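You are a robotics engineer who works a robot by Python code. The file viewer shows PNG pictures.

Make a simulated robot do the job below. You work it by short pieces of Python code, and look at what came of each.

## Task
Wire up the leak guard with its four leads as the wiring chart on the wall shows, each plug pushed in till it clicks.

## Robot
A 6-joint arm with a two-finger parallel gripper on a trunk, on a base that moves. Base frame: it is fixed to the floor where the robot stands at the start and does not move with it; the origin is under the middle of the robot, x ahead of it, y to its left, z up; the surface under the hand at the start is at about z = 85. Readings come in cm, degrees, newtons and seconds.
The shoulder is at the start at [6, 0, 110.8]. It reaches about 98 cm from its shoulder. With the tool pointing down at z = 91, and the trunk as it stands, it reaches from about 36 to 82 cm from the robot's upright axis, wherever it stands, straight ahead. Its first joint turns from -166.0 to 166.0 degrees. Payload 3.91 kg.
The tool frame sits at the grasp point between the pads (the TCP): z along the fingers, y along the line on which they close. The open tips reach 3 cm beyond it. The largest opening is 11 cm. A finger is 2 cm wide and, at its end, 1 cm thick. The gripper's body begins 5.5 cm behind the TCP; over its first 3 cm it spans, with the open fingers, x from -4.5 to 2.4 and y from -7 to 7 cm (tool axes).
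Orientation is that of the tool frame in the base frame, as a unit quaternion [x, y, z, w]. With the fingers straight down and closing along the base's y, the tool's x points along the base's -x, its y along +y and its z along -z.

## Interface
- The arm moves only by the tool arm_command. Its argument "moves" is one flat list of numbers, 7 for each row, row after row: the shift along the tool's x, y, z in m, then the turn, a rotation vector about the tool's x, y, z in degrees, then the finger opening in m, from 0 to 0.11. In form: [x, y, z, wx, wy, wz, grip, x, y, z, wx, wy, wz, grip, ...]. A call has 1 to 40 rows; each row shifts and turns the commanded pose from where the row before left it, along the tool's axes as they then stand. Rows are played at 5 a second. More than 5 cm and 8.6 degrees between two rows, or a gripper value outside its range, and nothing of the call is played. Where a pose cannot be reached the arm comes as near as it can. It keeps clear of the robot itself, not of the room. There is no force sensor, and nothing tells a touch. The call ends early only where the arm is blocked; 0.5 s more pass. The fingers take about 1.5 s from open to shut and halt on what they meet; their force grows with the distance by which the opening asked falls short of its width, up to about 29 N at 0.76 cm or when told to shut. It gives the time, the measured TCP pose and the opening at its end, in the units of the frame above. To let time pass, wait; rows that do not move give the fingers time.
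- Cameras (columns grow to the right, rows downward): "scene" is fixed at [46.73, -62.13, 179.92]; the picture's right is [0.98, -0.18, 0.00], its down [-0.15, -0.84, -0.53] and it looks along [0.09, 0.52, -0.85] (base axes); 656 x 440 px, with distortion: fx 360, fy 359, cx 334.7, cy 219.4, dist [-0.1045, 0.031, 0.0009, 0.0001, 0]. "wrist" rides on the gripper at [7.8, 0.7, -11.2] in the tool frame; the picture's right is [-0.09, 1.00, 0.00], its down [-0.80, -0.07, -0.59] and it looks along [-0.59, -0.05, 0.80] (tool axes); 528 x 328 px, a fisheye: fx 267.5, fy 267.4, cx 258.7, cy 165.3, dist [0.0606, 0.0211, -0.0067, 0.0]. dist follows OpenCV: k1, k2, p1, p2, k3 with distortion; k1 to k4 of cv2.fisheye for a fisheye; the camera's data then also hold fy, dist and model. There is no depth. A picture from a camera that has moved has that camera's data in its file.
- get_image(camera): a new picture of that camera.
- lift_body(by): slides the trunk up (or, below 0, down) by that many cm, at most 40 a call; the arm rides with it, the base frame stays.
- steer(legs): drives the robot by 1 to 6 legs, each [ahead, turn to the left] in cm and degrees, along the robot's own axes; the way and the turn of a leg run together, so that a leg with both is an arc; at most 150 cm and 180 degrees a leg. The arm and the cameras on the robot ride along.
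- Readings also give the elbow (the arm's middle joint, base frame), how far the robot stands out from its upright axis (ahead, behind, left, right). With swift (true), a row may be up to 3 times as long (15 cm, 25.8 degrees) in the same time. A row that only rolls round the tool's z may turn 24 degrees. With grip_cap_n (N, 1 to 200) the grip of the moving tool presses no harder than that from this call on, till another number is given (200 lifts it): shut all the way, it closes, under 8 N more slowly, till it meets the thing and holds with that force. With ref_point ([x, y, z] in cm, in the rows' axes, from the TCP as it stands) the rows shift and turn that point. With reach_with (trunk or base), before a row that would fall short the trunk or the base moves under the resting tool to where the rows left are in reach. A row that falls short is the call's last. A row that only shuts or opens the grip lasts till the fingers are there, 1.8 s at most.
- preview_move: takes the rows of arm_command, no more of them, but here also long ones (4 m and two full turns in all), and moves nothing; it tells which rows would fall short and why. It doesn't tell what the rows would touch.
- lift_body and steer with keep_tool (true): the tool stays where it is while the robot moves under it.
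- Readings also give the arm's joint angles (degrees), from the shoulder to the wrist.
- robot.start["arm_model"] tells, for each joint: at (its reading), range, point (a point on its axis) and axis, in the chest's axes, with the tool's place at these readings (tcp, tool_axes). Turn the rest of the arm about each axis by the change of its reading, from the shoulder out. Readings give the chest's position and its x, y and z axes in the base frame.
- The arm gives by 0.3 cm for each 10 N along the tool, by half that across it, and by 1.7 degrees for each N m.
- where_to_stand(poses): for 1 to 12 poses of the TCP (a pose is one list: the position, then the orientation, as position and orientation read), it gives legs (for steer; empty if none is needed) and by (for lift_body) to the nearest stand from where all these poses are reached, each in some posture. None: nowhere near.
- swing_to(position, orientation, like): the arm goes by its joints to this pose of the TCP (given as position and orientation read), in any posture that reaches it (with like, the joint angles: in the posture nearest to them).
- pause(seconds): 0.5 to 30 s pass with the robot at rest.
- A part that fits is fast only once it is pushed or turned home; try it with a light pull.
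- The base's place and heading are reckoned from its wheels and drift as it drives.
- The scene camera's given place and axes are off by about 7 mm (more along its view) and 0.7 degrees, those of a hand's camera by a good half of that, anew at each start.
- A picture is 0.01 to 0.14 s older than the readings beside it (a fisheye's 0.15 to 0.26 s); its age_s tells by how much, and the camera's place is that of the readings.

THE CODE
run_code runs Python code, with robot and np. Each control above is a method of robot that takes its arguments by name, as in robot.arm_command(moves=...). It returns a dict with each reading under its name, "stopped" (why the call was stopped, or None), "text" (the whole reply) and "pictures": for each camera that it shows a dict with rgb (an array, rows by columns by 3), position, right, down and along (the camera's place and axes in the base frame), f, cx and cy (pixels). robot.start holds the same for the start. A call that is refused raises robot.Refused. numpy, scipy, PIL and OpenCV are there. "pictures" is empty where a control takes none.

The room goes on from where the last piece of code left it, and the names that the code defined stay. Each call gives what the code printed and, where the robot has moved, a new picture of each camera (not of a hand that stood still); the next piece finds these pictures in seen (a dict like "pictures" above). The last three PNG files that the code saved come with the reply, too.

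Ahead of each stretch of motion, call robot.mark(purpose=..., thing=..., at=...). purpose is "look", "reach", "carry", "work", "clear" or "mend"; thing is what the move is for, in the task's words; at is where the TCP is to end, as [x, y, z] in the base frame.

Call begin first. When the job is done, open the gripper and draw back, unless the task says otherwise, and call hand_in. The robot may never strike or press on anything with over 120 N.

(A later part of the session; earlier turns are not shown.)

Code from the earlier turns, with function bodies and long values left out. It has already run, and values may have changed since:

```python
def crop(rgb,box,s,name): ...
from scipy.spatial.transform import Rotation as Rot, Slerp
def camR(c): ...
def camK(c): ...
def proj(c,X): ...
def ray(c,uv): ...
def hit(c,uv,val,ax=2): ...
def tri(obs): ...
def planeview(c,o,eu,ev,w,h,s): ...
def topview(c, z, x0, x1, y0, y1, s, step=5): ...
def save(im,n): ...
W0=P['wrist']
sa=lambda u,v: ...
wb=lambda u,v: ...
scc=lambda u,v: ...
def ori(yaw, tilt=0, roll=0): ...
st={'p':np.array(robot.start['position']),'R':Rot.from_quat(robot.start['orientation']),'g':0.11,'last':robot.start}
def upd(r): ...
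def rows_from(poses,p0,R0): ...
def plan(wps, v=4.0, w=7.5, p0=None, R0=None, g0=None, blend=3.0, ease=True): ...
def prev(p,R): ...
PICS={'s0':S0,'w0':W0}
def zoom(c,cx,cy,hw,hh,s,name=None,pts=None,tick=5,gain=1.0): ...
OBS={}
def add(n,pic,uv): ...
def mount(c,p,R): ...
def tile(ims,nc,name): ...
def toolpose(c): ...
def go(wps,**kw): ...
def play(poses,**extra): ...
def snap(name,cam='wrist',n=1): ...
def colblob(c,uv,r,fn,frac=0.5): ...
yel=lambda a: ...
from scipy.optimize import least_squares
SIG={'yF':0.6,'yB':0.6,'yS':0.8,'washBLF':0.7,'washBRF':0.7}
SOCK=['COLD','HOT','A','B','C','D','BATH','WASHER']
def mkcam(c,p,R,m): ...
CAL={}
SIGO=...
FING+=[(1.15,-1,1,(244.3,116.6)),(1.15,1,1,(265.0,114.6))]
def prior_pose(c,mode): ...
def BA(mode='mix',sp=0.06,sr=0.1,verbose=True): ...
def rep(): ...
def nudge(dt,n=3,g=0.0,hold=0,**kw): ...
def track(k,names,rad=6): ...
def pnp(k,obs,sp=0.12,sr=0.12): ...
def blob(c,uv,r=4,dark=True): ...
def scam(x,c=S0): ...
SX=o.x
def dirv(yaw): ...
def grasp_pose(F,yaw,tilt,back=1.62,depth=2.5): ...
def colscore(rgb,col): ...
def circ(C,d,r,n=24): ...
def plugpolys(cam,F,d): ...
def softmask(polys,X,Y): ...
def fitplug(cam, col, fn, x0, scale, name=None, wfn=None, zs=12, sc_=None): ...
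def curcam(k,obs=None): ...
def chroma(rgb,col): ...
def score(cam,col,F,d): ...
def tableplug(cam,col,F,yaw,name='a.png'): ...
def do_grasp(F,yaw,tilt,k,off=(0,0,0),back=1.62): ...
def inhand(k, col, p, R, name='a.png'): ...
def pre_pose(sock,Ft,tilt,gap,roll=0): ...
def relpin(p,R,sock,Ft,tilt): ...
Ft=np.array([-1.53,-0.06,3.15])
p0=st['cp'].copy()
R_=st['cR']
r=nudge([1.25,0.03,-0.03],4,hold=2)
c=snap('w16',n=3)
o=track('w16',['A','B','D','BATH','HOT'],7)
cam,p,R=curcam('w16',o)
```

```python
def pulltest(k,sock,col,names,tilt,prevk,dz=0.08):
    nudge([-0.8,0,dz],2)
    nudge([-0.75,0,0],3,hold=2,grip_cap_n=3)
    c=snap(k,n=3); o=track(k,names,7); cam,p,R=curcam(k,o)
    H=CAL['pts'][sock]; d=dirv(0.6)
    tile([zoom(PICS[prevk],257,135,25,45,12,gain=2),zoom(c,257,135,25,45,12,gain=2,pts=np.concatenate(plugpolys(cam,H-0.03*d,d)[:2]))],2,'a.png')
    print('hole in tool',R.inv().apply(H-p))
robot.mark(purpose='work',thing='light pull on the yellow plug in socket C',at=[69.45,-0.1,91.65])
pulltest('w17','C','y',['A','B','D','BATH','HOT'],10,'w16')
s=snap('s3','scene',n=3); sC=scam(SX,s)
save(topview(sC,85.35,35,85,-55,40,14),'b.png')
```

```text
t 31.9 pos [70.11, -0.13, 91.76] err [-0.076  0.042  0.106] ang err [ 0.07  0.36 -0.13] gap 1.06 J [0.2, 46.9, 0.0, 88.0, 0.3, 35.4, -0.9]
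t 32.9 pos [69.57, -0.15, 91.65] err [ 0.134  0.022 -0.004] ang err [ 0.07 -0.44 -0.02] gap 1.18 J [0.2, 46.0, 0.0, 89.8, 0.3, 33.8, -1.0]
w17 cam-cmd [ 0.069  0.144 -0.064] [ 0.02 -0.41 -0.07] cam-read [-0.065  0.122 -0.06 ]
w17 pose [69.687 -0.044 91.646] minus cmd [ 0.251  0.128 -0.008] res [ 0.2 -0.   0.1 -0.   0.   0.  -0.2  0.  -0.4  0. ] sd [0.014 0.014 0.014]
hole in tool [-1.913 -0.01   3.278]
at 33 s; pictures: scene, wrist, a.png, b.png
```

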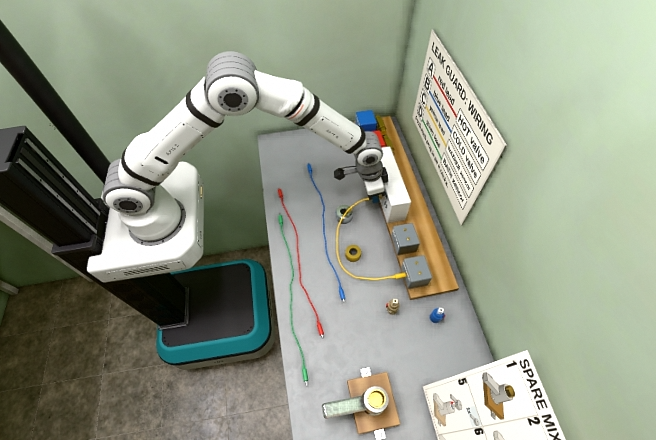

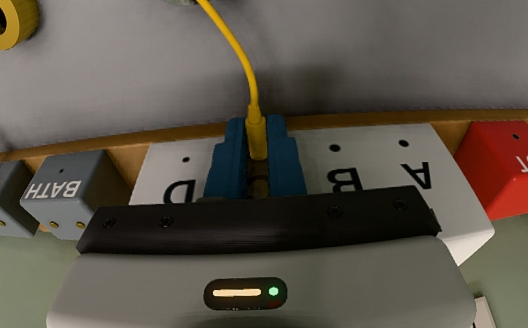

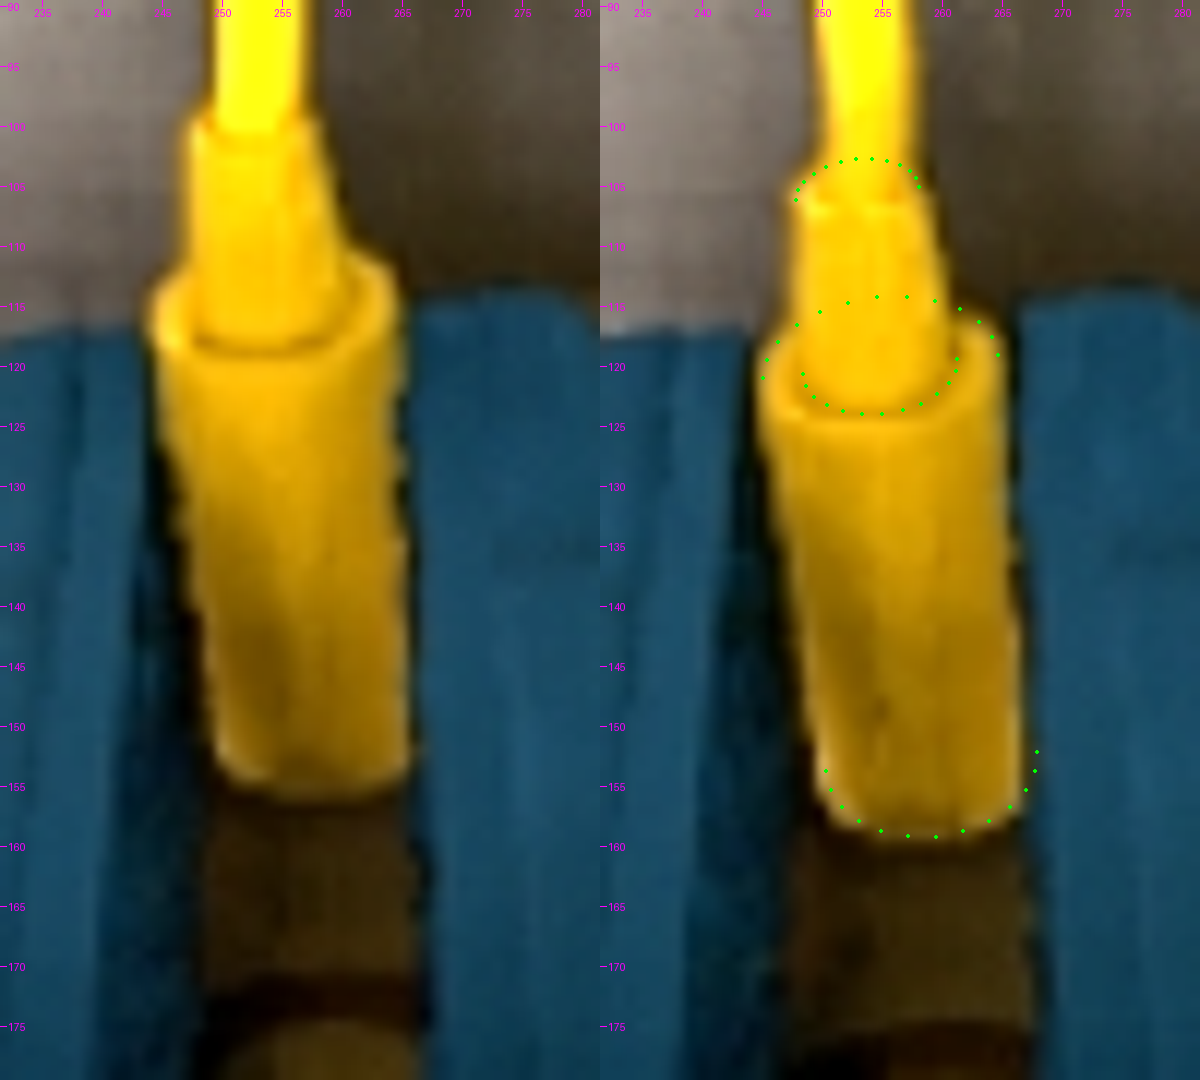

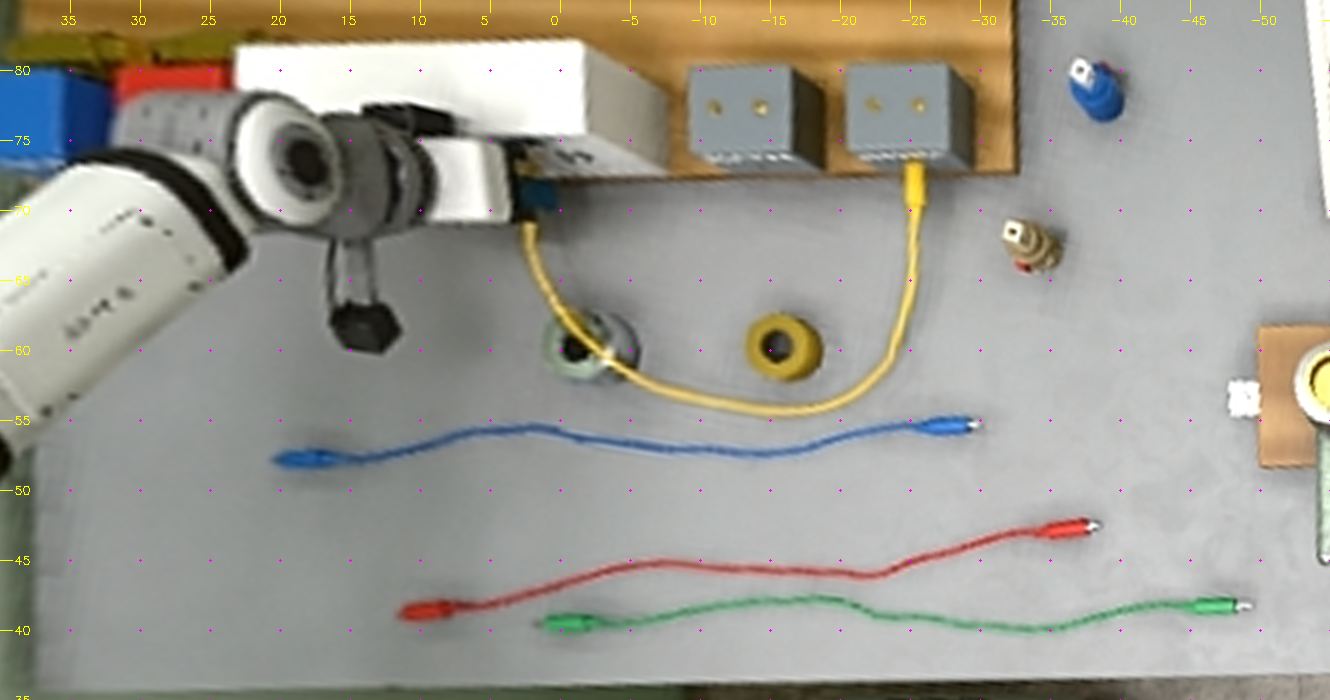

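```python
ks=[k for k in PICS if k.startswith('w')]
D=np.array([PICS[k]['Rt'].inv().apply(PICS[k]['position']-PICS[k]['tcp']) for k in ks]); print(D.mean(0),D.std(0))
E=np.array([np.degrees((toolpose(PICS[k])[1].inv()*PICS[k]['Rt']).as_rotvec()) for k in ks]); print(E.mean(0),E.std(0))
TM=D.mean(0)
def prior_pose(c,mode='mix'):
    p,R=toolpose(c); return 0.55*c['tcp']+0.45*p, Rot.concatenate([c['Rt'],R]).mean()
STALE={'w1':0.25,'w2':0.2,'w4':0.2,'w5':0.2,'w6':0.2,'w9':0.2,'w10':0.2,'w12':0.35,'w13':0.2}
def BA(sp=0.07,sr=0.07,verbose=True):
    pics=sorted({k for n in OBS for k in OBS[n]}); names=[n for n in OBS if n not in SOCK and len(OBS[n])>1]
    pp={k:prior_pose(PICS[k]) for k in pics}
    SP_=np.array([STALE.get(k,sp) for k in pics])[:,None]; SR_=np.array([0.25 if k in STALE else sr for k in pics])[:,None]
    X0=[CAL['pts'][n] if n in CAL['pts'] else tri([(PICS[k],v) for k,v in OBS[n].items()])[0] for n in names]
    x0=np.r_[CAL['m'],np.zeros(6*len(pics)),CAL['s'],np.ravel(X0)]
    NS={k:[n for n in names+SOCK if k in OBS.get(n,{})] for k in pics}
    def unpack(x):
        m=x[:6]; d=x[6:6+6*len(pics)].reshape(-1,6); o=6+6*len(pics); s=x[o:o+27]
        pts={n:x[o+27+3*i:o+30+3*i] for i,n in enumerate(names)}
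        for i,n in enumerate(SOCK): pts[n]=np.array([s[0]+s[1]*s[3+i]+s[11+i],s[3+i],s[2]+s[19+i]])
        poses={k:(pp[k][0]+d[i,:3],Rot.from_rotvec(d[i,3:],degrees=True)*pp[k][1]) for i,k in enumerate(pics)}
        cams={k:mkcam(PICS[k],*poses[k],m) for k in pics}
        return m,d,s,pts,cams,poses
    def res(x,show=False):
        m,d,s,pts,cams,_=unpack(x); r=[m[:3]/0.25,m[3:]/0.3,(d[:,:3]/SP_).ravel(),(d[:,3:]/SR_).ravel(),s[11:27]/0.02]
        for k in pics:
            ns=NS[k]
            if not ns: continue
            e=proj(cams[k],np.array([pts[n] for n in ns]))-np.array([OBS[n][k] for n in ns]); r.append((e/np.array([SIGO.get((n,k),(SIG.get(n,0.25),)*2) for n in ns])).ravel())
            if show and np.abs(e).max()>0.35: print(k,' '.join('%s(%.1f,%.1f)'%(n,*q) for n,q in zip(ns,e)))
        ct=mkcam(W0,np.zeros(3),Rot.identity(),m)
        e=proj(ct,np.array([[sx*0.97,sy*g/2,3] for g,sy,sx,uv in FING]))-np.array([f[3] for f in FING]); r.append((e/0.8).ravel())
        return np.concatenate(r)
    o=least_squares(res,x0,loss='soft_l1',f_scale=2,max_nfev=15); m,d,s,pts,cams,poses=unpack(o.x)
    cov=np.linalg.pinv(o.jac.T@o.jac); sd=np.sqrt(np.diag(cov))
    print('cost',round(o.cost,1),'mount',m,'sd',sd[:6]); k0=6+6*len(pics); print(' sock line',s[:3],'sd',sd[k0:k0+3])
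    if verbose:
        res(o.x,True)
        for n in pts: print(' ',n,pts[n],end=';')
        print(); print({k:np.round(d[i,:3],2).tolist() for i,k in enumerate(pics)})
    CAL.update(m=m,pts=pts,cams=cams,poses=poses,s=s,ct=mkcam(W0,np.zeros(3),Rot.identity(),m))
for k in ['w14','w15','w16','w17']:
    for n,v in track(k,['A','B','D','BATH','HOT'],7).items(): add(n,k,v)
for k in ['w7','w8']:
    for n,v in track(k,['BATH','cart'],7).items(): add(n,k,v)
import time; t=time.time(); BA(); print(time.time()-t)
for k,n in [('w8','WASHER'),('w7','WASHER'),('w15','C'),('w16','C'),('w17','C')]:
    p,R=CAL['poses'][k]; print(k,p,'hole in tool',R.inv().apply(CAL['pts'][n]-p))
for k in ['w3','w11']: print(k,CAL['poses'][k][0])
```

```text
[  7.853   0.752 -11.143] [0.104 0.1   0.058]
[0.014 0.024 0.003] [0.082 0.06  0.098]
cost 23.1 mount [ 0.092  0.076 -0.288  0.046 -0.057 -0.254] sd [0.043 0.03  0.067 0.11  0.082 0.093]
 sock line [72.089 -0.01  88.874] sd [0.06  0.002 0.078]
w3 scr1(0.2,0.1) nut(0.1,0.0) yF(4.3,0.2) yB(4.2,-0.2)
  scr1 [ 75.073 -14.64   92.295];  scr2 [ 75.097 -17.601  92.306];  nut [ 60.151 -16.095  86.818];  yF [ 68.476 -17.563  85.512];  yB [ 68.486 -14.857  85.445];  yS [ 68.427 -13.823  85.581];  washBLF [ 72.549 -23.289  86.685];  washBRF [ 72.261 -29.86   86.921];  cart [ 67.206 -34.178  91.144];  COLD [71.778 31.625 88.872];  HOT [71.883 21.093 88.875];  A [71.993  9.991 88.875];  B [72.039  4.954 88.874];  C [72.091 -0.068 88.874];  D [72.139 -5.099 88.876];  BATH [ 72.248 -16.14   88.872];  WASHER [ 72.346 -26.666  88.874];
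{'w0': [0.01, -0.01, -0.0], 'w1': [0.12, 0.08, -0.15], 'w10': [0.04, -0.05, -0.02], 'w11': [-0.01, -0.09, -0.03], 'w12': [-0.51, -0.14, 0.15], 'w14': [-0.15, 0.07, 0.06], 'w15': [0.0, 0.03, -0.03], 'w16': [0.01, 0.01, -0.06], 'w17': [0.11, 0.01, 0.04], 'w2': [0.06, 0.01, -0.02], 'w3': [0.11, -0.02, 0.04], 'w4': [0.08, 0.09, -0.11], 'w5': [-0.11, 0.04, -0.04], 'w7': [-0.03, -0.0, 0.07], 'w8': [-0.06, 0.0, -0.05]}
6.46162486076355
w8 [ 70.854 -26.66   91.507] hole in tool [-1.543 -0.024  2.604]
w7 [ 70.777 -26.662  91.49 ] hole in tool [-1.595 -0.023  2.601]
w15 [69.474 -0.104 91.701] hole in tool [-2.102  0.008  3.229]
w16 [70.114 -0.097 91.731] hole in tool [-1.508  0.006  3.131]
w17 [69.681 -0.098 91.676] hole in tool [-1.863  0.007  3.192]
w3 [ 68.238 -16.08   87.961]
w11 [65.112 12.314 88.113]
at 33 s; pictures: none, as the robot has not moved
```

```python
ZAX=85.33
cam=CAL['cams']['w11']; F=hit(cam,np.array([447.,157.]),ZAX); print(F)
F,yaw=tableplug(cam,'b',F,92,'b.png')
def grasp_pose(F,yaw,tilt,back=1.62,depth=2.68):
    R=ori(yaw,tilt); G=np.array([F[0],F[1],ZAX])-back*dirv(yaw)
    return G-depth*R.apply([0,0,1]),R
def release_and_reach(what,thing,F,yaw,mids,k,tilt=10,up=4.0,v=4.2):
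    Gp,Gr=grasp_pose(F,yaw,tilt); p0=st['cp'].copy(); zt=st['cR'].apply([0,0,-1])
    robot.mark(purpose='clear',thing=what,at=list(map(float,p0+3.8*zt)))
    play([(p0,st['cR'],0.026)],grip_cap_n=200)
    robot.mark(purpose='reach',thing=thing,at=list(map(float,Gp)))
    go([(p0+3.8*zt+[-0.3,0,0],st['cR'],0.026)]+[(a,b,0.028) for a,b in mids]+[(Gp+[0,0,up],Gr,0.028)],v=v,hold=2,blend=2.2)
    return snap(k,n=3)
c=release_and_reach('yellow plug in socket C','blue lead, left plug',F,yaw,[((55,14,97),ori(72,10))],'w18')
cam,p,R=curcam('w18'); F,yaw=tableplug(cam,'b',F,yaw)
```

```text
[52.169 20.242 85.33 ]
plug front [52.285 19.986] yaw 92.01719729376165
t 33.9 pos [69.43, -0.12, 91.67] err [-0.006  0.052  0.016] ang err [ 0.18  0.13 -0.01] gap 2.56 J [0.2, 46.1, 0.0, 89.7, 0.5, 34.3, -1.1]
t 37.5 pos [52.1, 17.97, 92.09] err [-0.259  0.068  0.121] ang err [-0.02 -0.24 -0.17] gap 2.78 J [-17.4, 34.4, 0.0, 113.7, 19.2, 30.4, -91.0]
w18 cam-cmd [-0.157  0.223  0.199] [-0.08 -0.25 -0.17] cam-read [0.102 0.155 0.079]
plug front [52.106 20.134] yaw 91.84895781754513
at 37 s; pictures: scene, wrist, b.png, a.png
```

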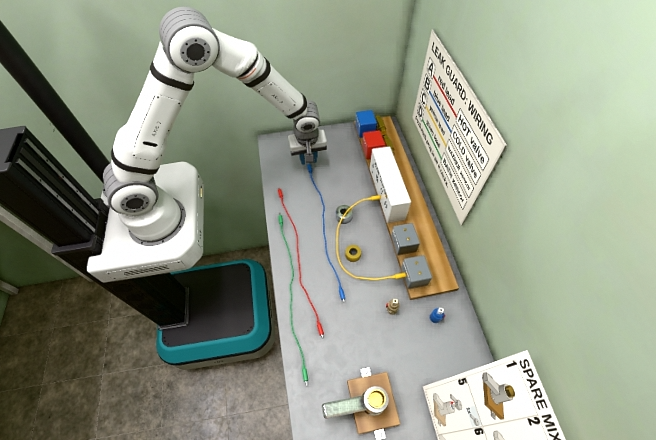

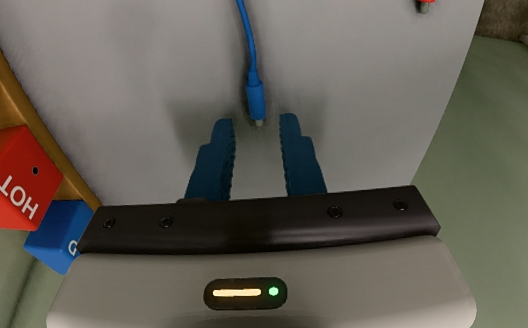

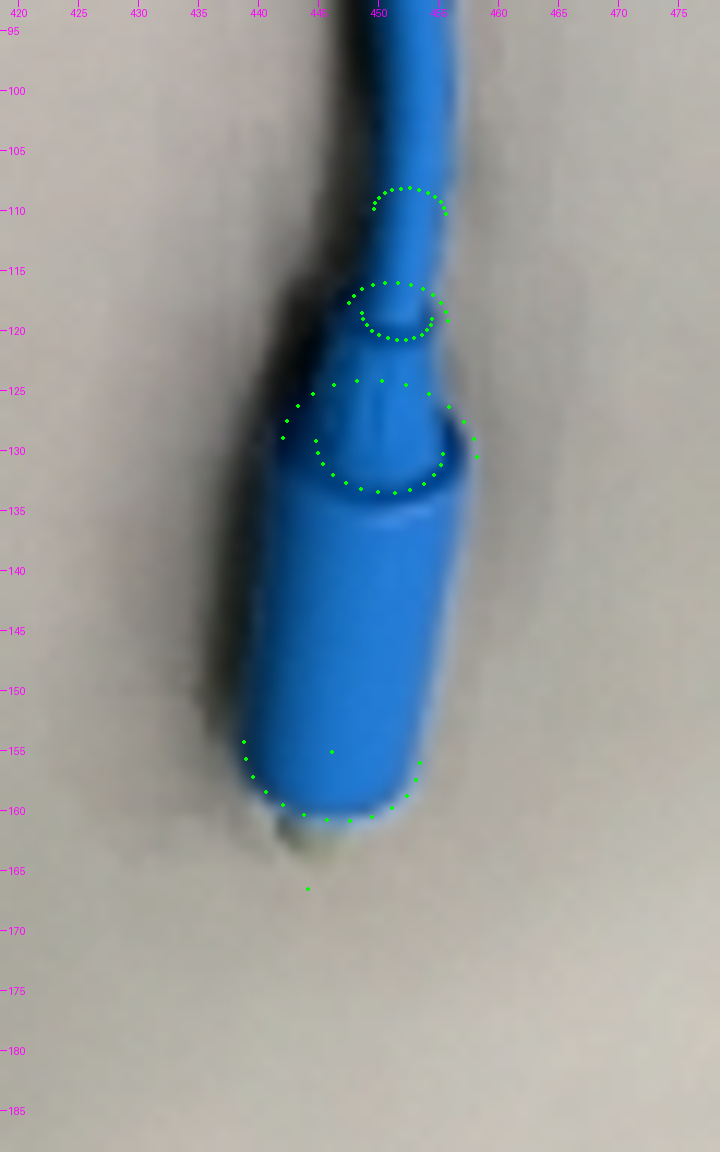

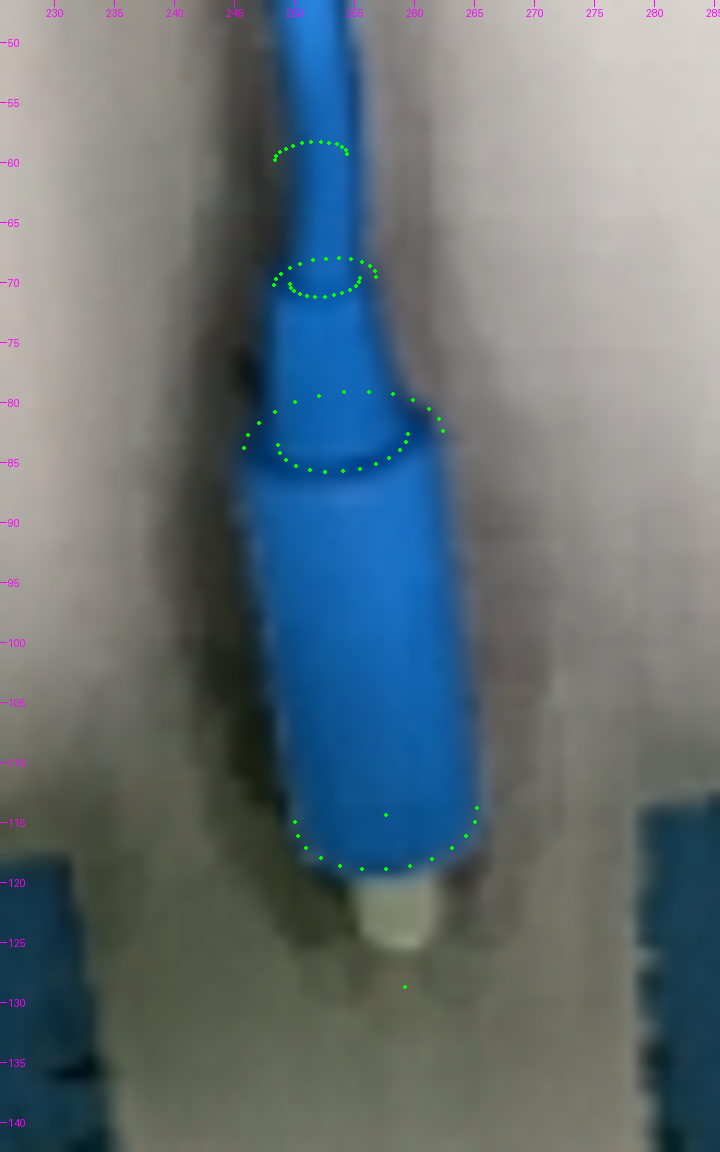

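```python
def do_grasp(F,yaw,tilt,k,off=(0,0,0),back=1.62):
    Gp,Gr=grasp_pose(F,yaw,tilt,back=back); Gp=Gp+np.array(off)
    go([(Gp,Gr,0.026)],v=2.0)
    play([(Gp,Gr,0.0)],grip_cap_n=200)
    return snap(k,n=3)
def inhand(k,col,name='a.png',perp=None,tilt=10):
    # plug in tool axes: level at the grip, its height from the hand's height over the table
    c=PICS[k]; ct=dict(CAL['ct'],rgb=c['rgb']); t=np.radians(tilt); d=np.array([-np.cos(t),0,np.sin(t)]); n=np.array([np.sin(t),0,np.cos(t)])
    if perp is None: perp=prior_pose(c)[0][2]-ZAX
    fn=lambda x:(x[0]*d+perp*n+np.array([0,x[1],0]),d)
    S=score(ct,col,*fn([2.05,0]))
    x,im=fitplug(ct,col,fn,[2.05,0],[0.2,0.2],name,sc_=S); print('perp',perp,'fit',x,'Ft',fn(x)[0]); return fn(x)[0]
c=do_grasp(F,yaw,10,'w19',off=(0.15,-0.1,-0.08))
Ft=inhand('w19','b')
inhand('w11','y','b.png')
```

```text
t 38.7 pos [52.23, 17.95, 88.07] err [-0.093 -0.     0.181] ang err [-0.02  0.08  0.03] gap 2.68 J [-17.3, 39.1, 0.0, 113.6, 22.1, 26.3, -94.3]
t 39.5 pos [52.2, 17.85, 88.03] err [-0.123 -0.1    0.141] ang err [-0.1  -0.    0.02] gap 1.06 J [-17.3, 39.1, 0.0, 113.5, 22.0, 26.4, -94.2]
w19 cam-cmd [-0.124  0.13   0.311] [-0.05  0.02  0.1 ] cam-read [-0.001  0.23   0.171]
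perp 2.776805369121419 fit [2.026 0.029] Ft [-1.513  0.029  3.086]
perp 2.8135974887413226 fit [ 1.986 -0.008] Ft [-1.467 -0.008  3.116]
at 40 s; pictures: scene, wrist, a.png, b.png
```

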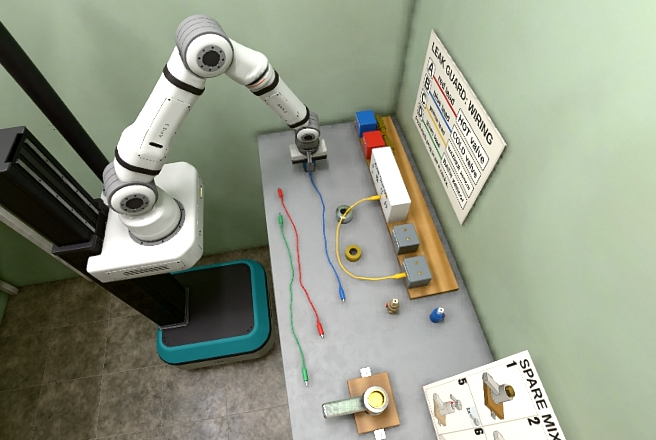

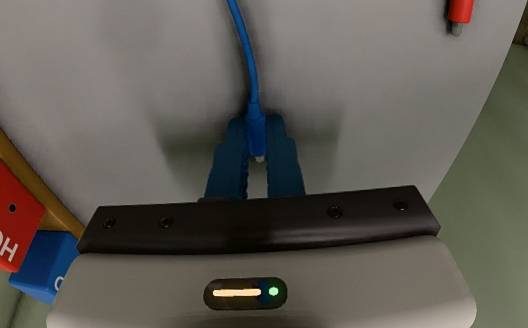

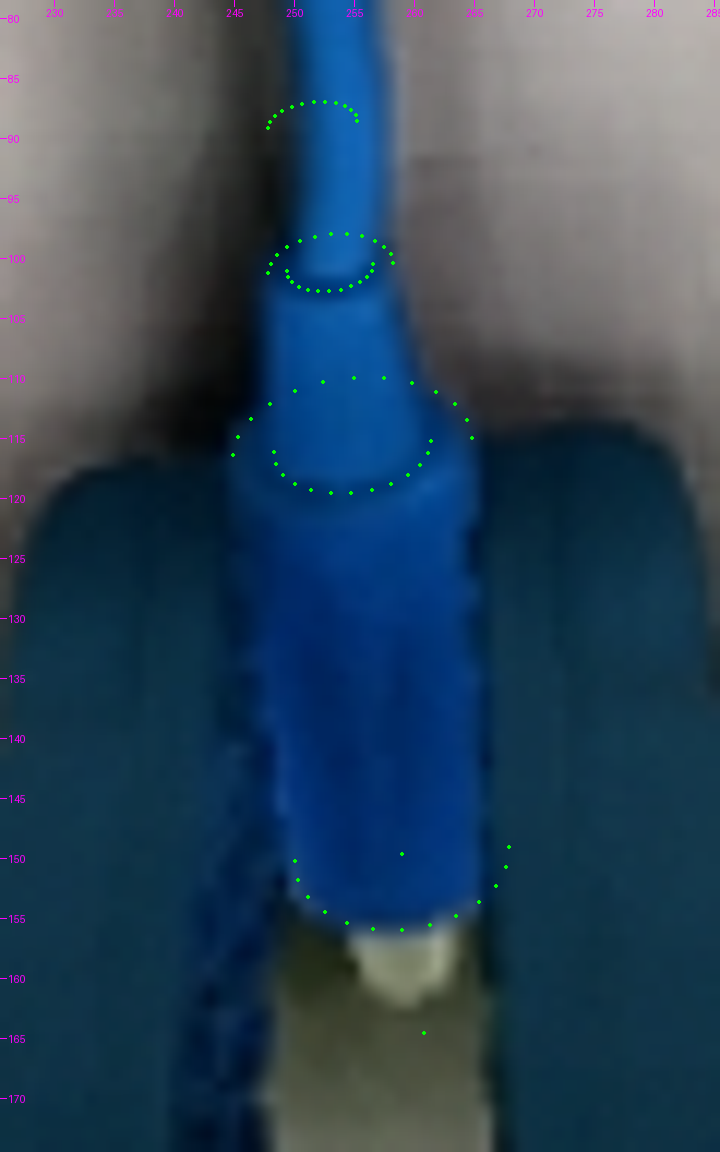

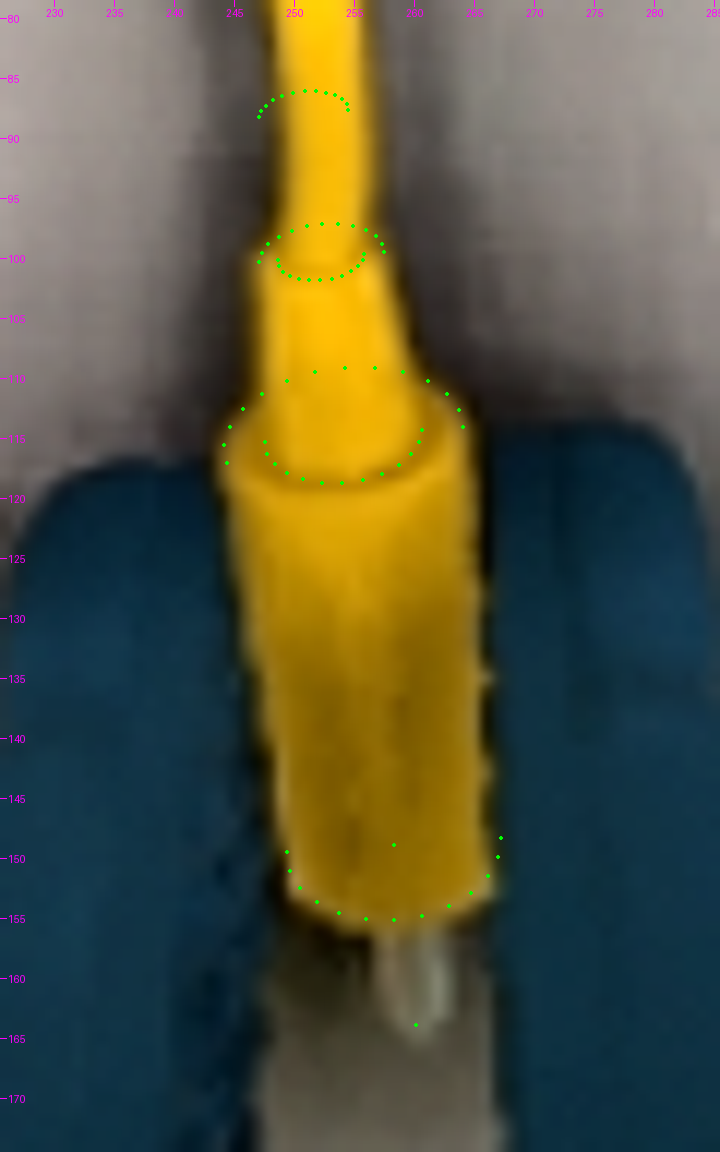

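```python
Ft=np.array([-1.51,-0.03,3.11]); PIN=0.92
def pre_pose(sock,Ft,tilt,gap,roll=0):
    R=ori(0.6,tilt,roll); d=dirv(0.6)
    return CAL['pts'][sock]-(PIN+gap)*d-R.apply(Ft),R
DT=np.array([-np.cos(np.radians(10)),0,np.sin(np.radians(10))])
def relpin(p,R,sock,Ft):
    tip=p+R.apply(Ft+PIN*DT); e=CAL['pts'][sock]-tip
    print('hole - pin tip (base)',e); return e
Pp,Pr=pre_pose('COLD',Ft,10,0.7,10); print(Pp)
robot.mark(purpose='carry',thing='blue lead plug to COLD valve socket',at=list(map(float,Pp)))
p0=st['cp'].copy()
r=go([(p0+[0.3,0.6,4.5],ori(86,10),0),((60.5,28.5,93.5),ori(28,10,8),0),(Pp+[-2.0,0,0.3],Pr,0),(Pp,Pr,0)],v=3,blend=1.8,hold=2)
c=snap('w20',n=3)
o=track('w20',['A','B','HOT'],7); o['COLD']=track('w20',['COLD'],6)['COLD']; print(o)
cam,p,R=curcam('w20',o); relpin(p,R,'COLD',Ft)
zoom(c,257,140,25,50,12,'a.png',gain=1.8,pts=np.r_[np.concatenate(plugpolys(CAL['ct'],Ft,DT)),[o['COLD']],[proj(CAL['ct'],Ft+PIN*DT)]])
```

```text
[68.136 31.13  91.635]
t 43.5 pos [68.14, 31.24, 91.72] err [0.004 0.11  0.085] ang err [ 0.09  0.04 -0.06] gap 1.05 J [-25.3, 52.1, 0.0, 77.7, 7.9, 37.1, 19.9]
w20 cam-cmd [-0.044  0.147 -0.017] [ 0.01 -0.02 -0.02] cam-read [-0.048  0.037 -0.102]
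{'A': array([  7.605, 218.261]), 'B': array([-26.5  , 228.528]), 'HOT': array([114.256, 196.654]), 'COLD': array([255.647, 167.787])}
w20 pose [68.05  31.45  91.716] minus cmd [-0.086  0.32   0.08 ] res [-0.1  1.4 -0.1 -1.8  0.3  0.6 -0.  -0.3] sd [0.033 0.016 0.032]
hole - pin tip (base) [ 0.784 -0.312 -0.082]
at 44 s; pictures: scene, wrist, a.png
```

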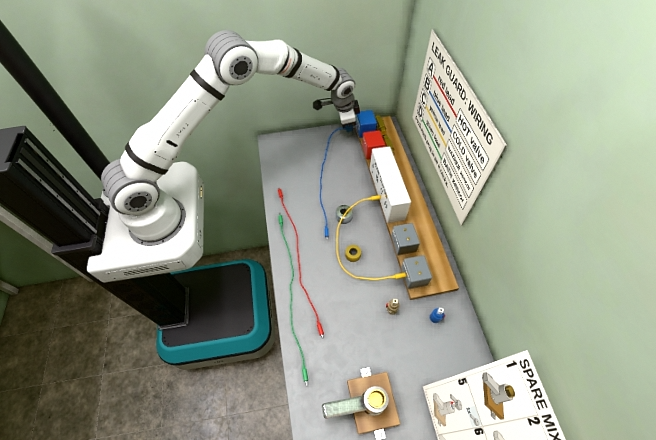

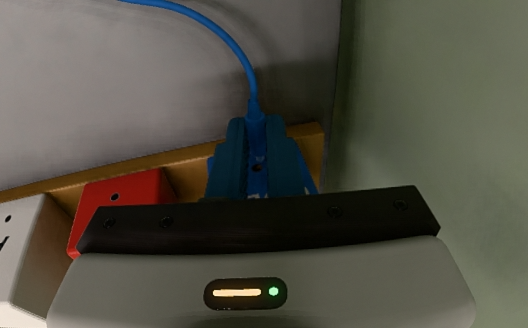

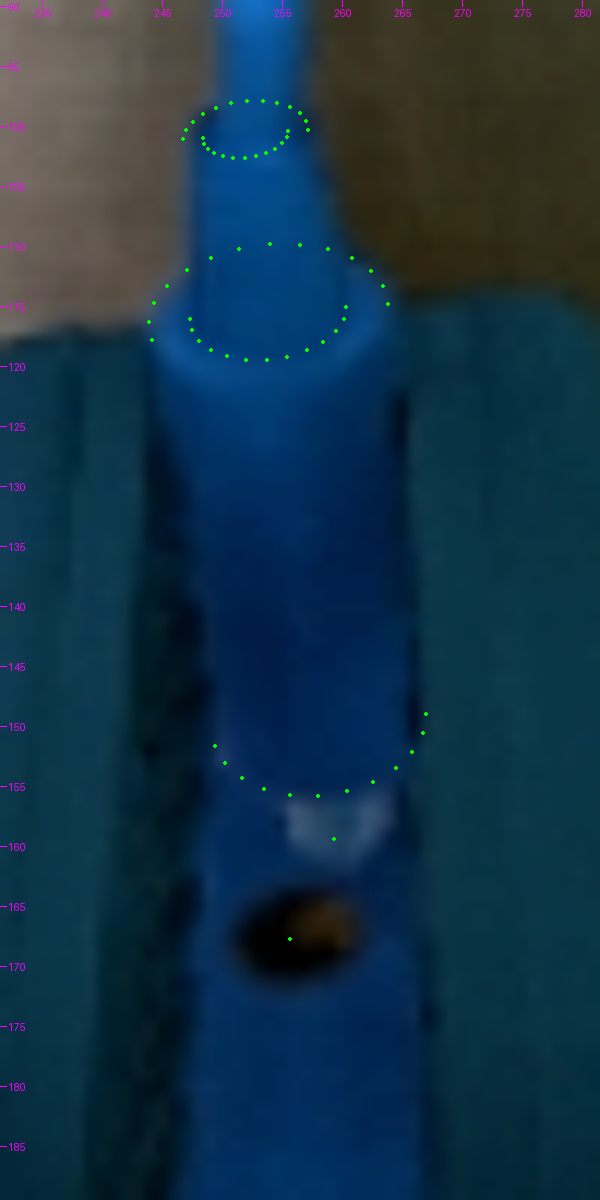

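```python
def hole(c,uv,r=8):
    a=c['rgb'].astype(float); uv=np.array(uv,float)
    for it in range(4):
        x0,y0=int(round(uv[0])),int(round(uv[1])); R=r+2
        Y,X=np.mgrid[y0-R:y0+R+1,x0-R:x0+R+1]; ok=(X>=0)&(X<a.shape[1])&(Y>=0)&(Y<a.shape[0])
        p=a[np.clip(Y,0,a.shape[0]-1),np.clip(X,0,a.shape[1]-1)]; dd=np.hypot(X-uv[0],Y-uv[1])
        bg=np.median(p[(dd>r-1.5)&(dd<r+1)&ok],0); ch=2 if bg[2]>0.8*bg[0] else 0
        v=(bg[ch]-p[...,ch])/bg[ch]; w=np.clip((v/np.percentile(v[dd<r],97)-0.3)/0.35,0,1)*(dd<=r)*ok
        uv=np.array([(w*X).sum(),(w*Y).sum()])/w.sum()
    return uv
def track(k,names,rad=8):
    c=PICS[k]; cam=mkcam(c,*prior_pose(c),CAL['m']); out={}
    for n in names:
        uv=proj(cam,CAL['pts'][n])
        if not(5<uv[0]<522 and 5<uv[1]<322): continue
        out[n]=hole(c,uv,rad) if n in SOCK else blob(c,uv,7)
    return out
o=track('w20',['A','B','HOT','COLD'],8); print(o)
tile([zoom(c,*o[n],12,12,16,pts=o[n],gain=2) for n in o],3,'a.png')
for n in o: add(n,'w20',o[n])
for k in ['w18','w19']:
    for n,v in track(k,['HOT']).items(): add(n,k,v); print(k,v)
BA()
relpin(*CAL['poses']['w20'],'COLD',Ft)
```

```text
{'A': array([  7.586, 218.273]), 'HOT': array([114.353, 196.525]), 'COLD': array([256.36 , 167.519])}
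w18 [ 34.892 170.056]
w19 [ 12.008 207.596]
cost 25.8 mount [ 0.127  0.098 -0.347  0.052 -0.009 -0.236] sd [0.038 0.027 0.059 0.107 0.069 0.063]
 sock line [72.035 -0.01  88.948] sd [0.045 0.002 0.068]
w3 scr1(0.2,0.1) nut(0.1,0.1) yF(4.3,0.2) yB(4.1,-0.2)
  scr1 [ 75.078 -14.628  92.329];  scr2 [ 75.102 -17.596  92.335];  nut [ 60.12  -16.089  86.849];  yF [ 68.462 -17.56   85.532];  yB [ 68.473 -14.849  85.461];  yS [ 68.413 -13.814  85.594];  washBLF [ 72.524 -23.289  86.735];  washBRF [ 72.231 -29.861  86.985];  cart [ 67.166 -34.169  91.22 ];  COLD [71.707 31.538 88.948];  HOT [71.811 21.021 88.956];  A [71.938  9.975 88.945];  B [71.983  4.945 88.948];  C [72.038 -0.068 88.948];  D [72.091 -5.095 88.947];  BATH [ 72.203 -16.135  88.947];  WASHER [ 72.308 -26.659  88.947];
{'w0': [0.01, 0.01, -0.0], 'w1': [0.11, 0.08, -0.13], 'w10': [0.02, -0.01, -0.03], 'w11': [-0.03, -0.06, -0.03], 'w12': [-0.5, -0.15, 0.16], 'w14': [-0.14, 0.06, 0.06], 'w15': [0.01, 0.02, -0.03], 'w16': [0.02, -0.0, -0.06], 'w17': [0.12, -0.0, 0.04], 'w18': [0.03, -0.08, -0.02], 'w19': [0.01, -0.01, 0.01], 'w2': [0.05, 0.0, -0.02], 'w20': [-0.03, 0.06, -0.02], 'w3': [0.09, -0.03, 0.04], 'w4': [0.07, 0.09, -0.1], 'w5': [-0.12, 0.03, -0.03], 'w7': [-0.04, 0.0, 0.08], 'w8': [-0.06, 0.0, -0.03]}
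hole - pin tip (base) [ 0.671 -0.269  0.056]
at 44 s; pictures: a.png
```

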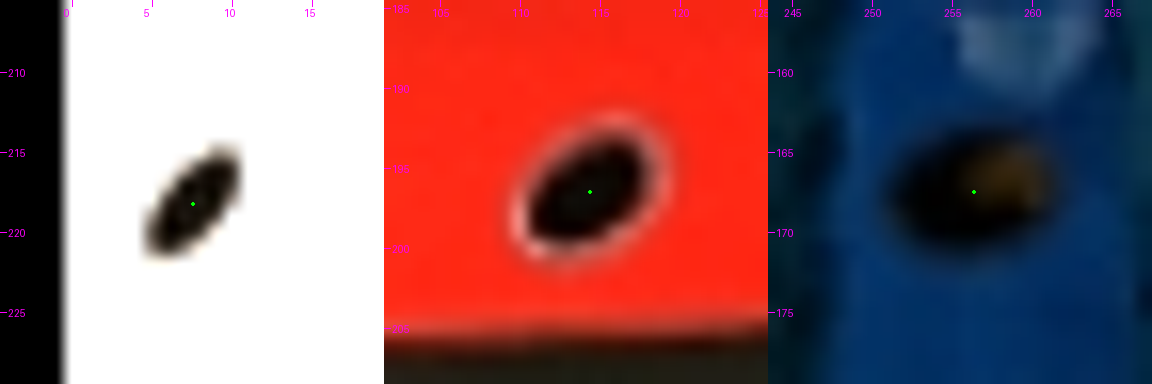

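```python
NT=np.array([np.sin(np.radians(10)),0,np.cos(np.radians(10))])
def refperp():
    v=[]
    for k in ['w15','w16']:
        p,R=CAL['poses'][k]; v.append(R.inv().apply(CAL['pts']['C']-p)@NT)
    return float(np.mean(v))
PERP=refperp(); ZAX=CAL['poses']['w11'][0][2]-PERP; print(PERP,ZAX,CAL['poses']['w19'][0])
Ft=inhand('w19','b',perp=PERP-0.01)
ct=CAL['ct']; Ft[1]=0; Ft[1]=(259.4-proj(ct,Ft+PIN*DT)[0])/14.8; print(Ft)
e=relpin(*CAL['poses']['w20'],'COLD',Ft)
robot.mark(purpose='work',thing='blue lead plug into COLD valve socket',at=[69.7,30.9,91.65])
r=nudge([0.45,e[1]-0.03,e[2]],2,hold=2)
c=snap('w21',n=3)
o=track('w21',['A','HOT','COLD'],8); o.pop('COLD')
cam,p,R=curcam('w21',o); e=relpin(p,R,'COLD',Ft)
zoom(c,259,160,20,20,24,'a.png',gain=3,pts=[proj(cam,CAL['pts']['COLD']),proj(CAL['ct'],Ft+PIN*DT)])
```

```text
2.7478212659823527 85.36201596404136 [52.209 17.945 88.115]
perp 2.737821265982353 fit [1.993 0.036] Ft [-1.487  0.036  3.042]
[-1.487 -0.018  3.042]
hole - pin tip (base) [ 0.706 -0.27  -0.008]
t 44.4 pos [68.62, 30.89, 91.57] err [ 0.034  0.059 -0.057] ang err [ 0.09  0.04 -0.06] gap 1.05 J [-24.9, 52.7, 0.0, 76.7, 8.0, 37.6, 19.4]
w21 cam-cmd [ 0.088  0.119 -0.038] [-0.04 -0.03 -0.02] cam-read [0.054 0.06  0.02 ]
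w21 pose [68.577 31.061 91.543] minus cmd [-0.009  0.23  -0.084] res [-0.1  0.1  0.1 -0.1] sd [0.054 0.039 0.052]
hole - pin tip (base) [ 0.222 -0.009  0.105]
at 44 s; pictures: scene, wrist, a.png
```

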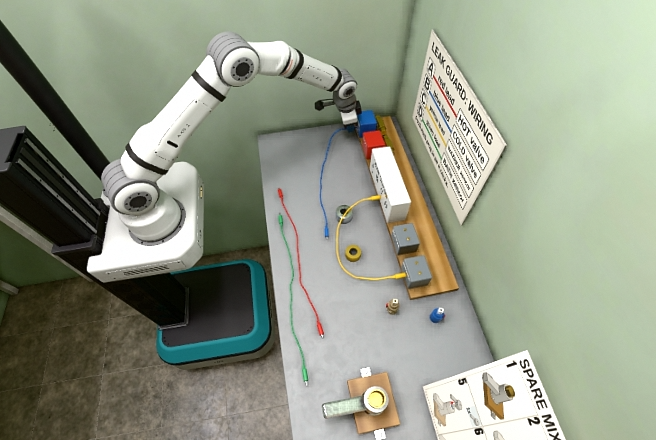

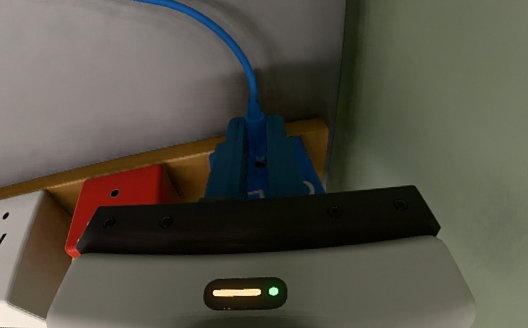

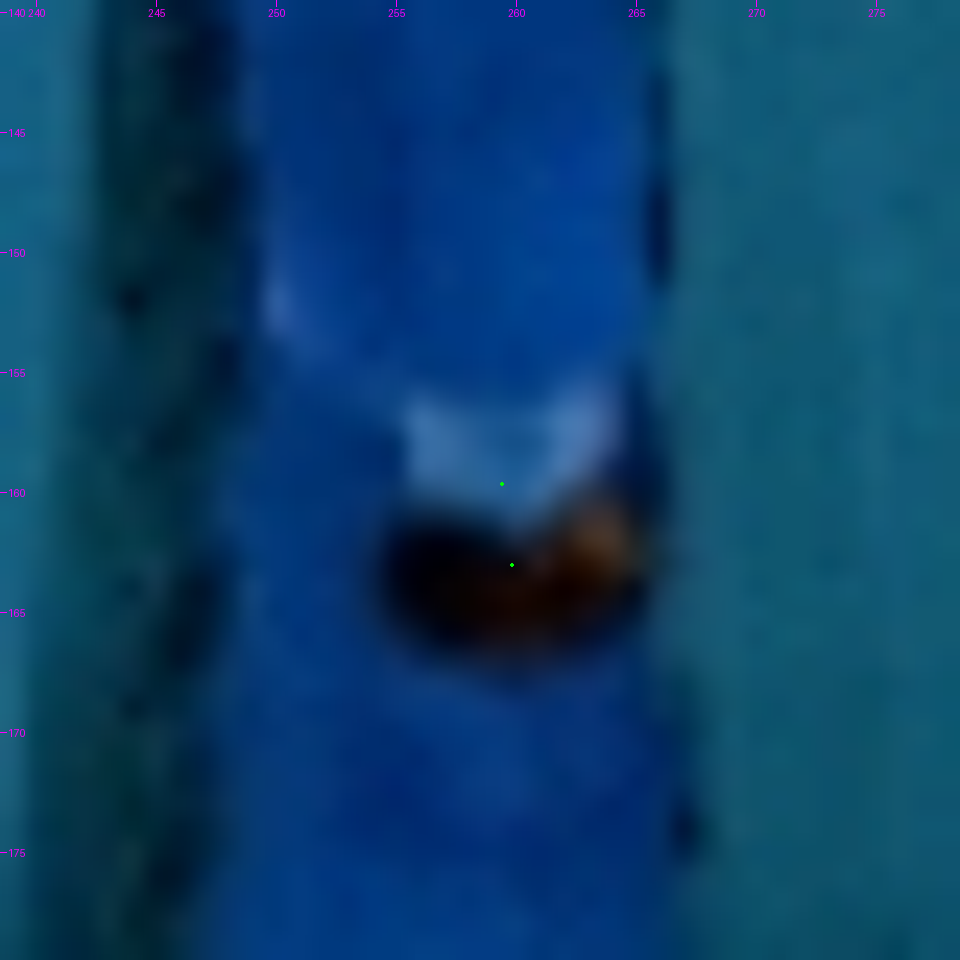

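```python
def slide(fw,dy,dz,n=3):
    p0=st['cp'].copy();R_=st['cR']
    return play([(p0+np.array([fw*f,dy,dz]),R_,0) for f in [0.12]+[(i+1)/n for i in range(n)]+[1,1]])
r=slide(0.9,0,0.08)
c=snap('w22',n=3)
o=track('w22',['A','HOT'],8)
cam,p,R=curcam('w22',o); e=relpin(p,R,'COLD',Ft)
tile([zoom(PICS['w21'],257,135,25,45,12,gain=2.6),zoom(c,257,135,25,45,12,gain=2.6)],2,'a.png')
```

```text
t 45.7 pos [69.36, 30.93, 91.65] err [-0.126  0.099 -0.057] ang err [-0.04  0.38  0.08] gap 1.05 J [-24.6, 53.6, 0.0, 74.7, 7.9, 39.2, 19.3]
w22 cam-cmd [-0.223  0.066  0.022] [-0.05  0.33  0.04] cam-read [-0.097 -0.033  0.079]
w22 pose [69.263 30.969 91.595] minus cmd [-0.223  0.138 -0.112] res [ 0. -0.] sd [0.078 0.058 0.079]
hole - pin tip (base) [-0.447  0.08   0.071]
at 46 s; pictures: scene, wrist, a.png
```

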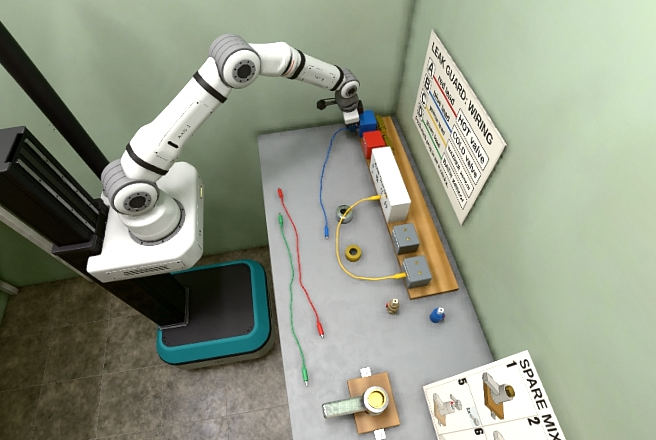

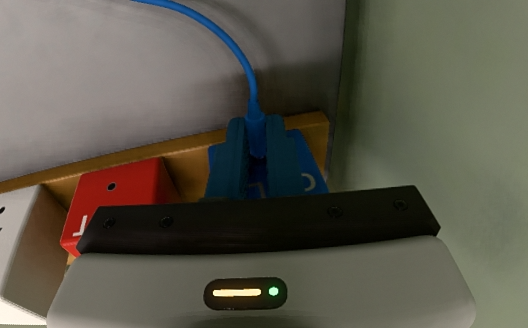

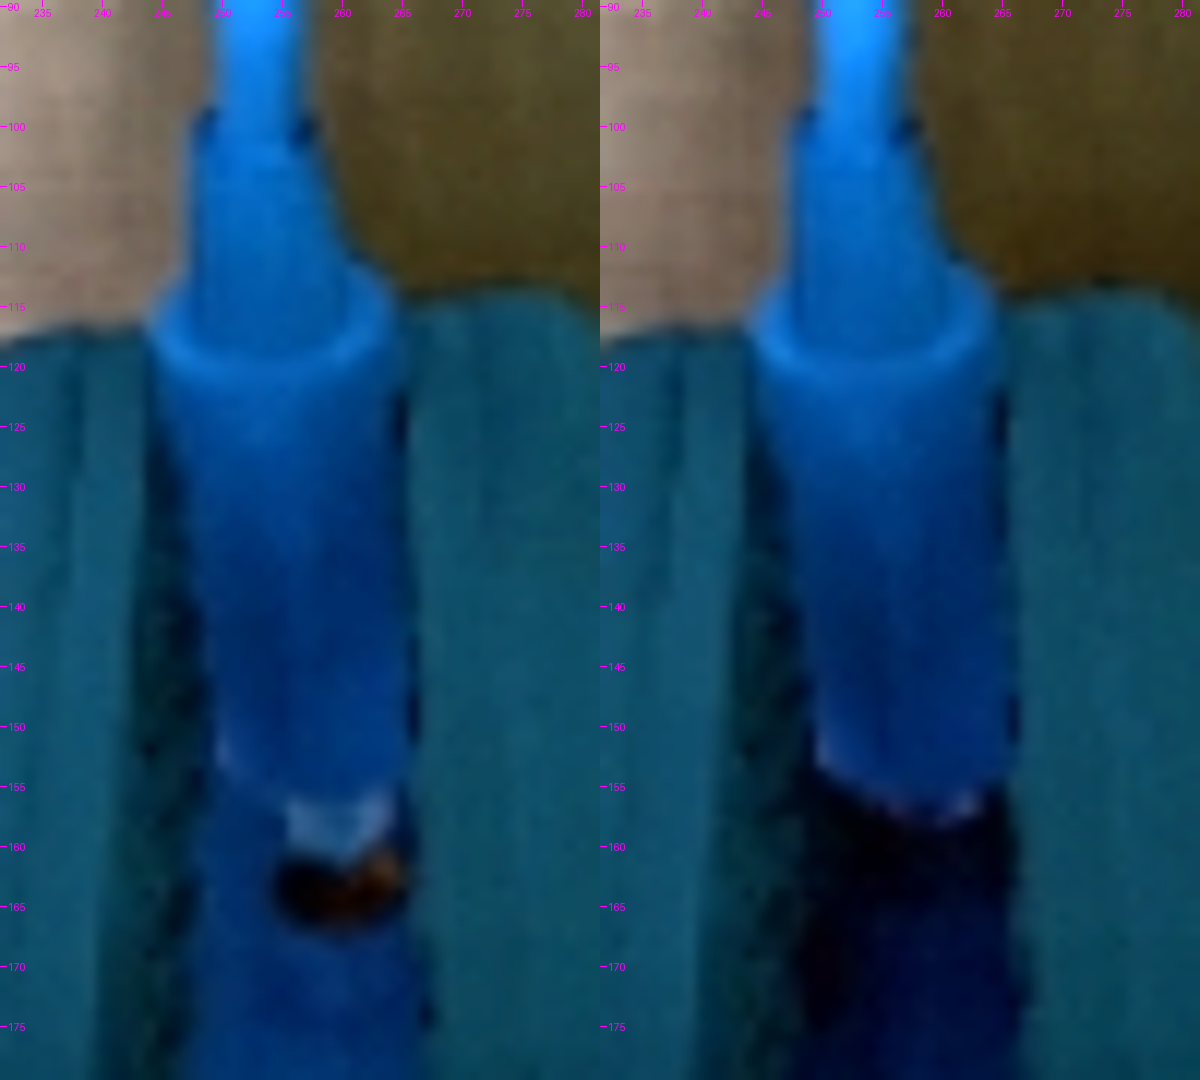

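```python
r=nudge([1.15,0.03,-0.05],4,hold=2)
c=snap('w23',n=3)
o=track('w23',['HOT'],8)
cam,p,R=curcam('w23',o); e=relpin(p,R,'COLD',Ft)
print('hole - plug front in picture',proj(cam,CAL['pts']['COLD'])-proj(CAL['ct'],Ft))
tile([zoom(PICS['w22'],257,135,25,45,12,gain=2.6),zoom(c,257,135,25,45,12,gain=2.6)],2,'a.png')
```

```text
t 47.0 pos [69.67, 30.99, 91.63] err [-0.966  0.129 -0.027] ang err [-0.05  1.06  0.25] gap 1.05 J [-24.2, 54.8, 0.0, 72.1, 8.2, 41.3, 18.9]
w23 cam-cmd [-0.837  0.16   0.12 ] [-0.14  0.99  0.15] cam-read [0.129 0.031 0.147]
w23 pose [69.764 31.04  91.704] minus cmd [-0.872  0.179  0.047] res [0. 0.] sd [0.075 0.059 0.081]
hole - pin tip (base) [-0.915  0.004 -0.004]
hole - plug front in picture [ 0.205 -0.203]
at 47 s; pictures: scene, wrist, a.png
```

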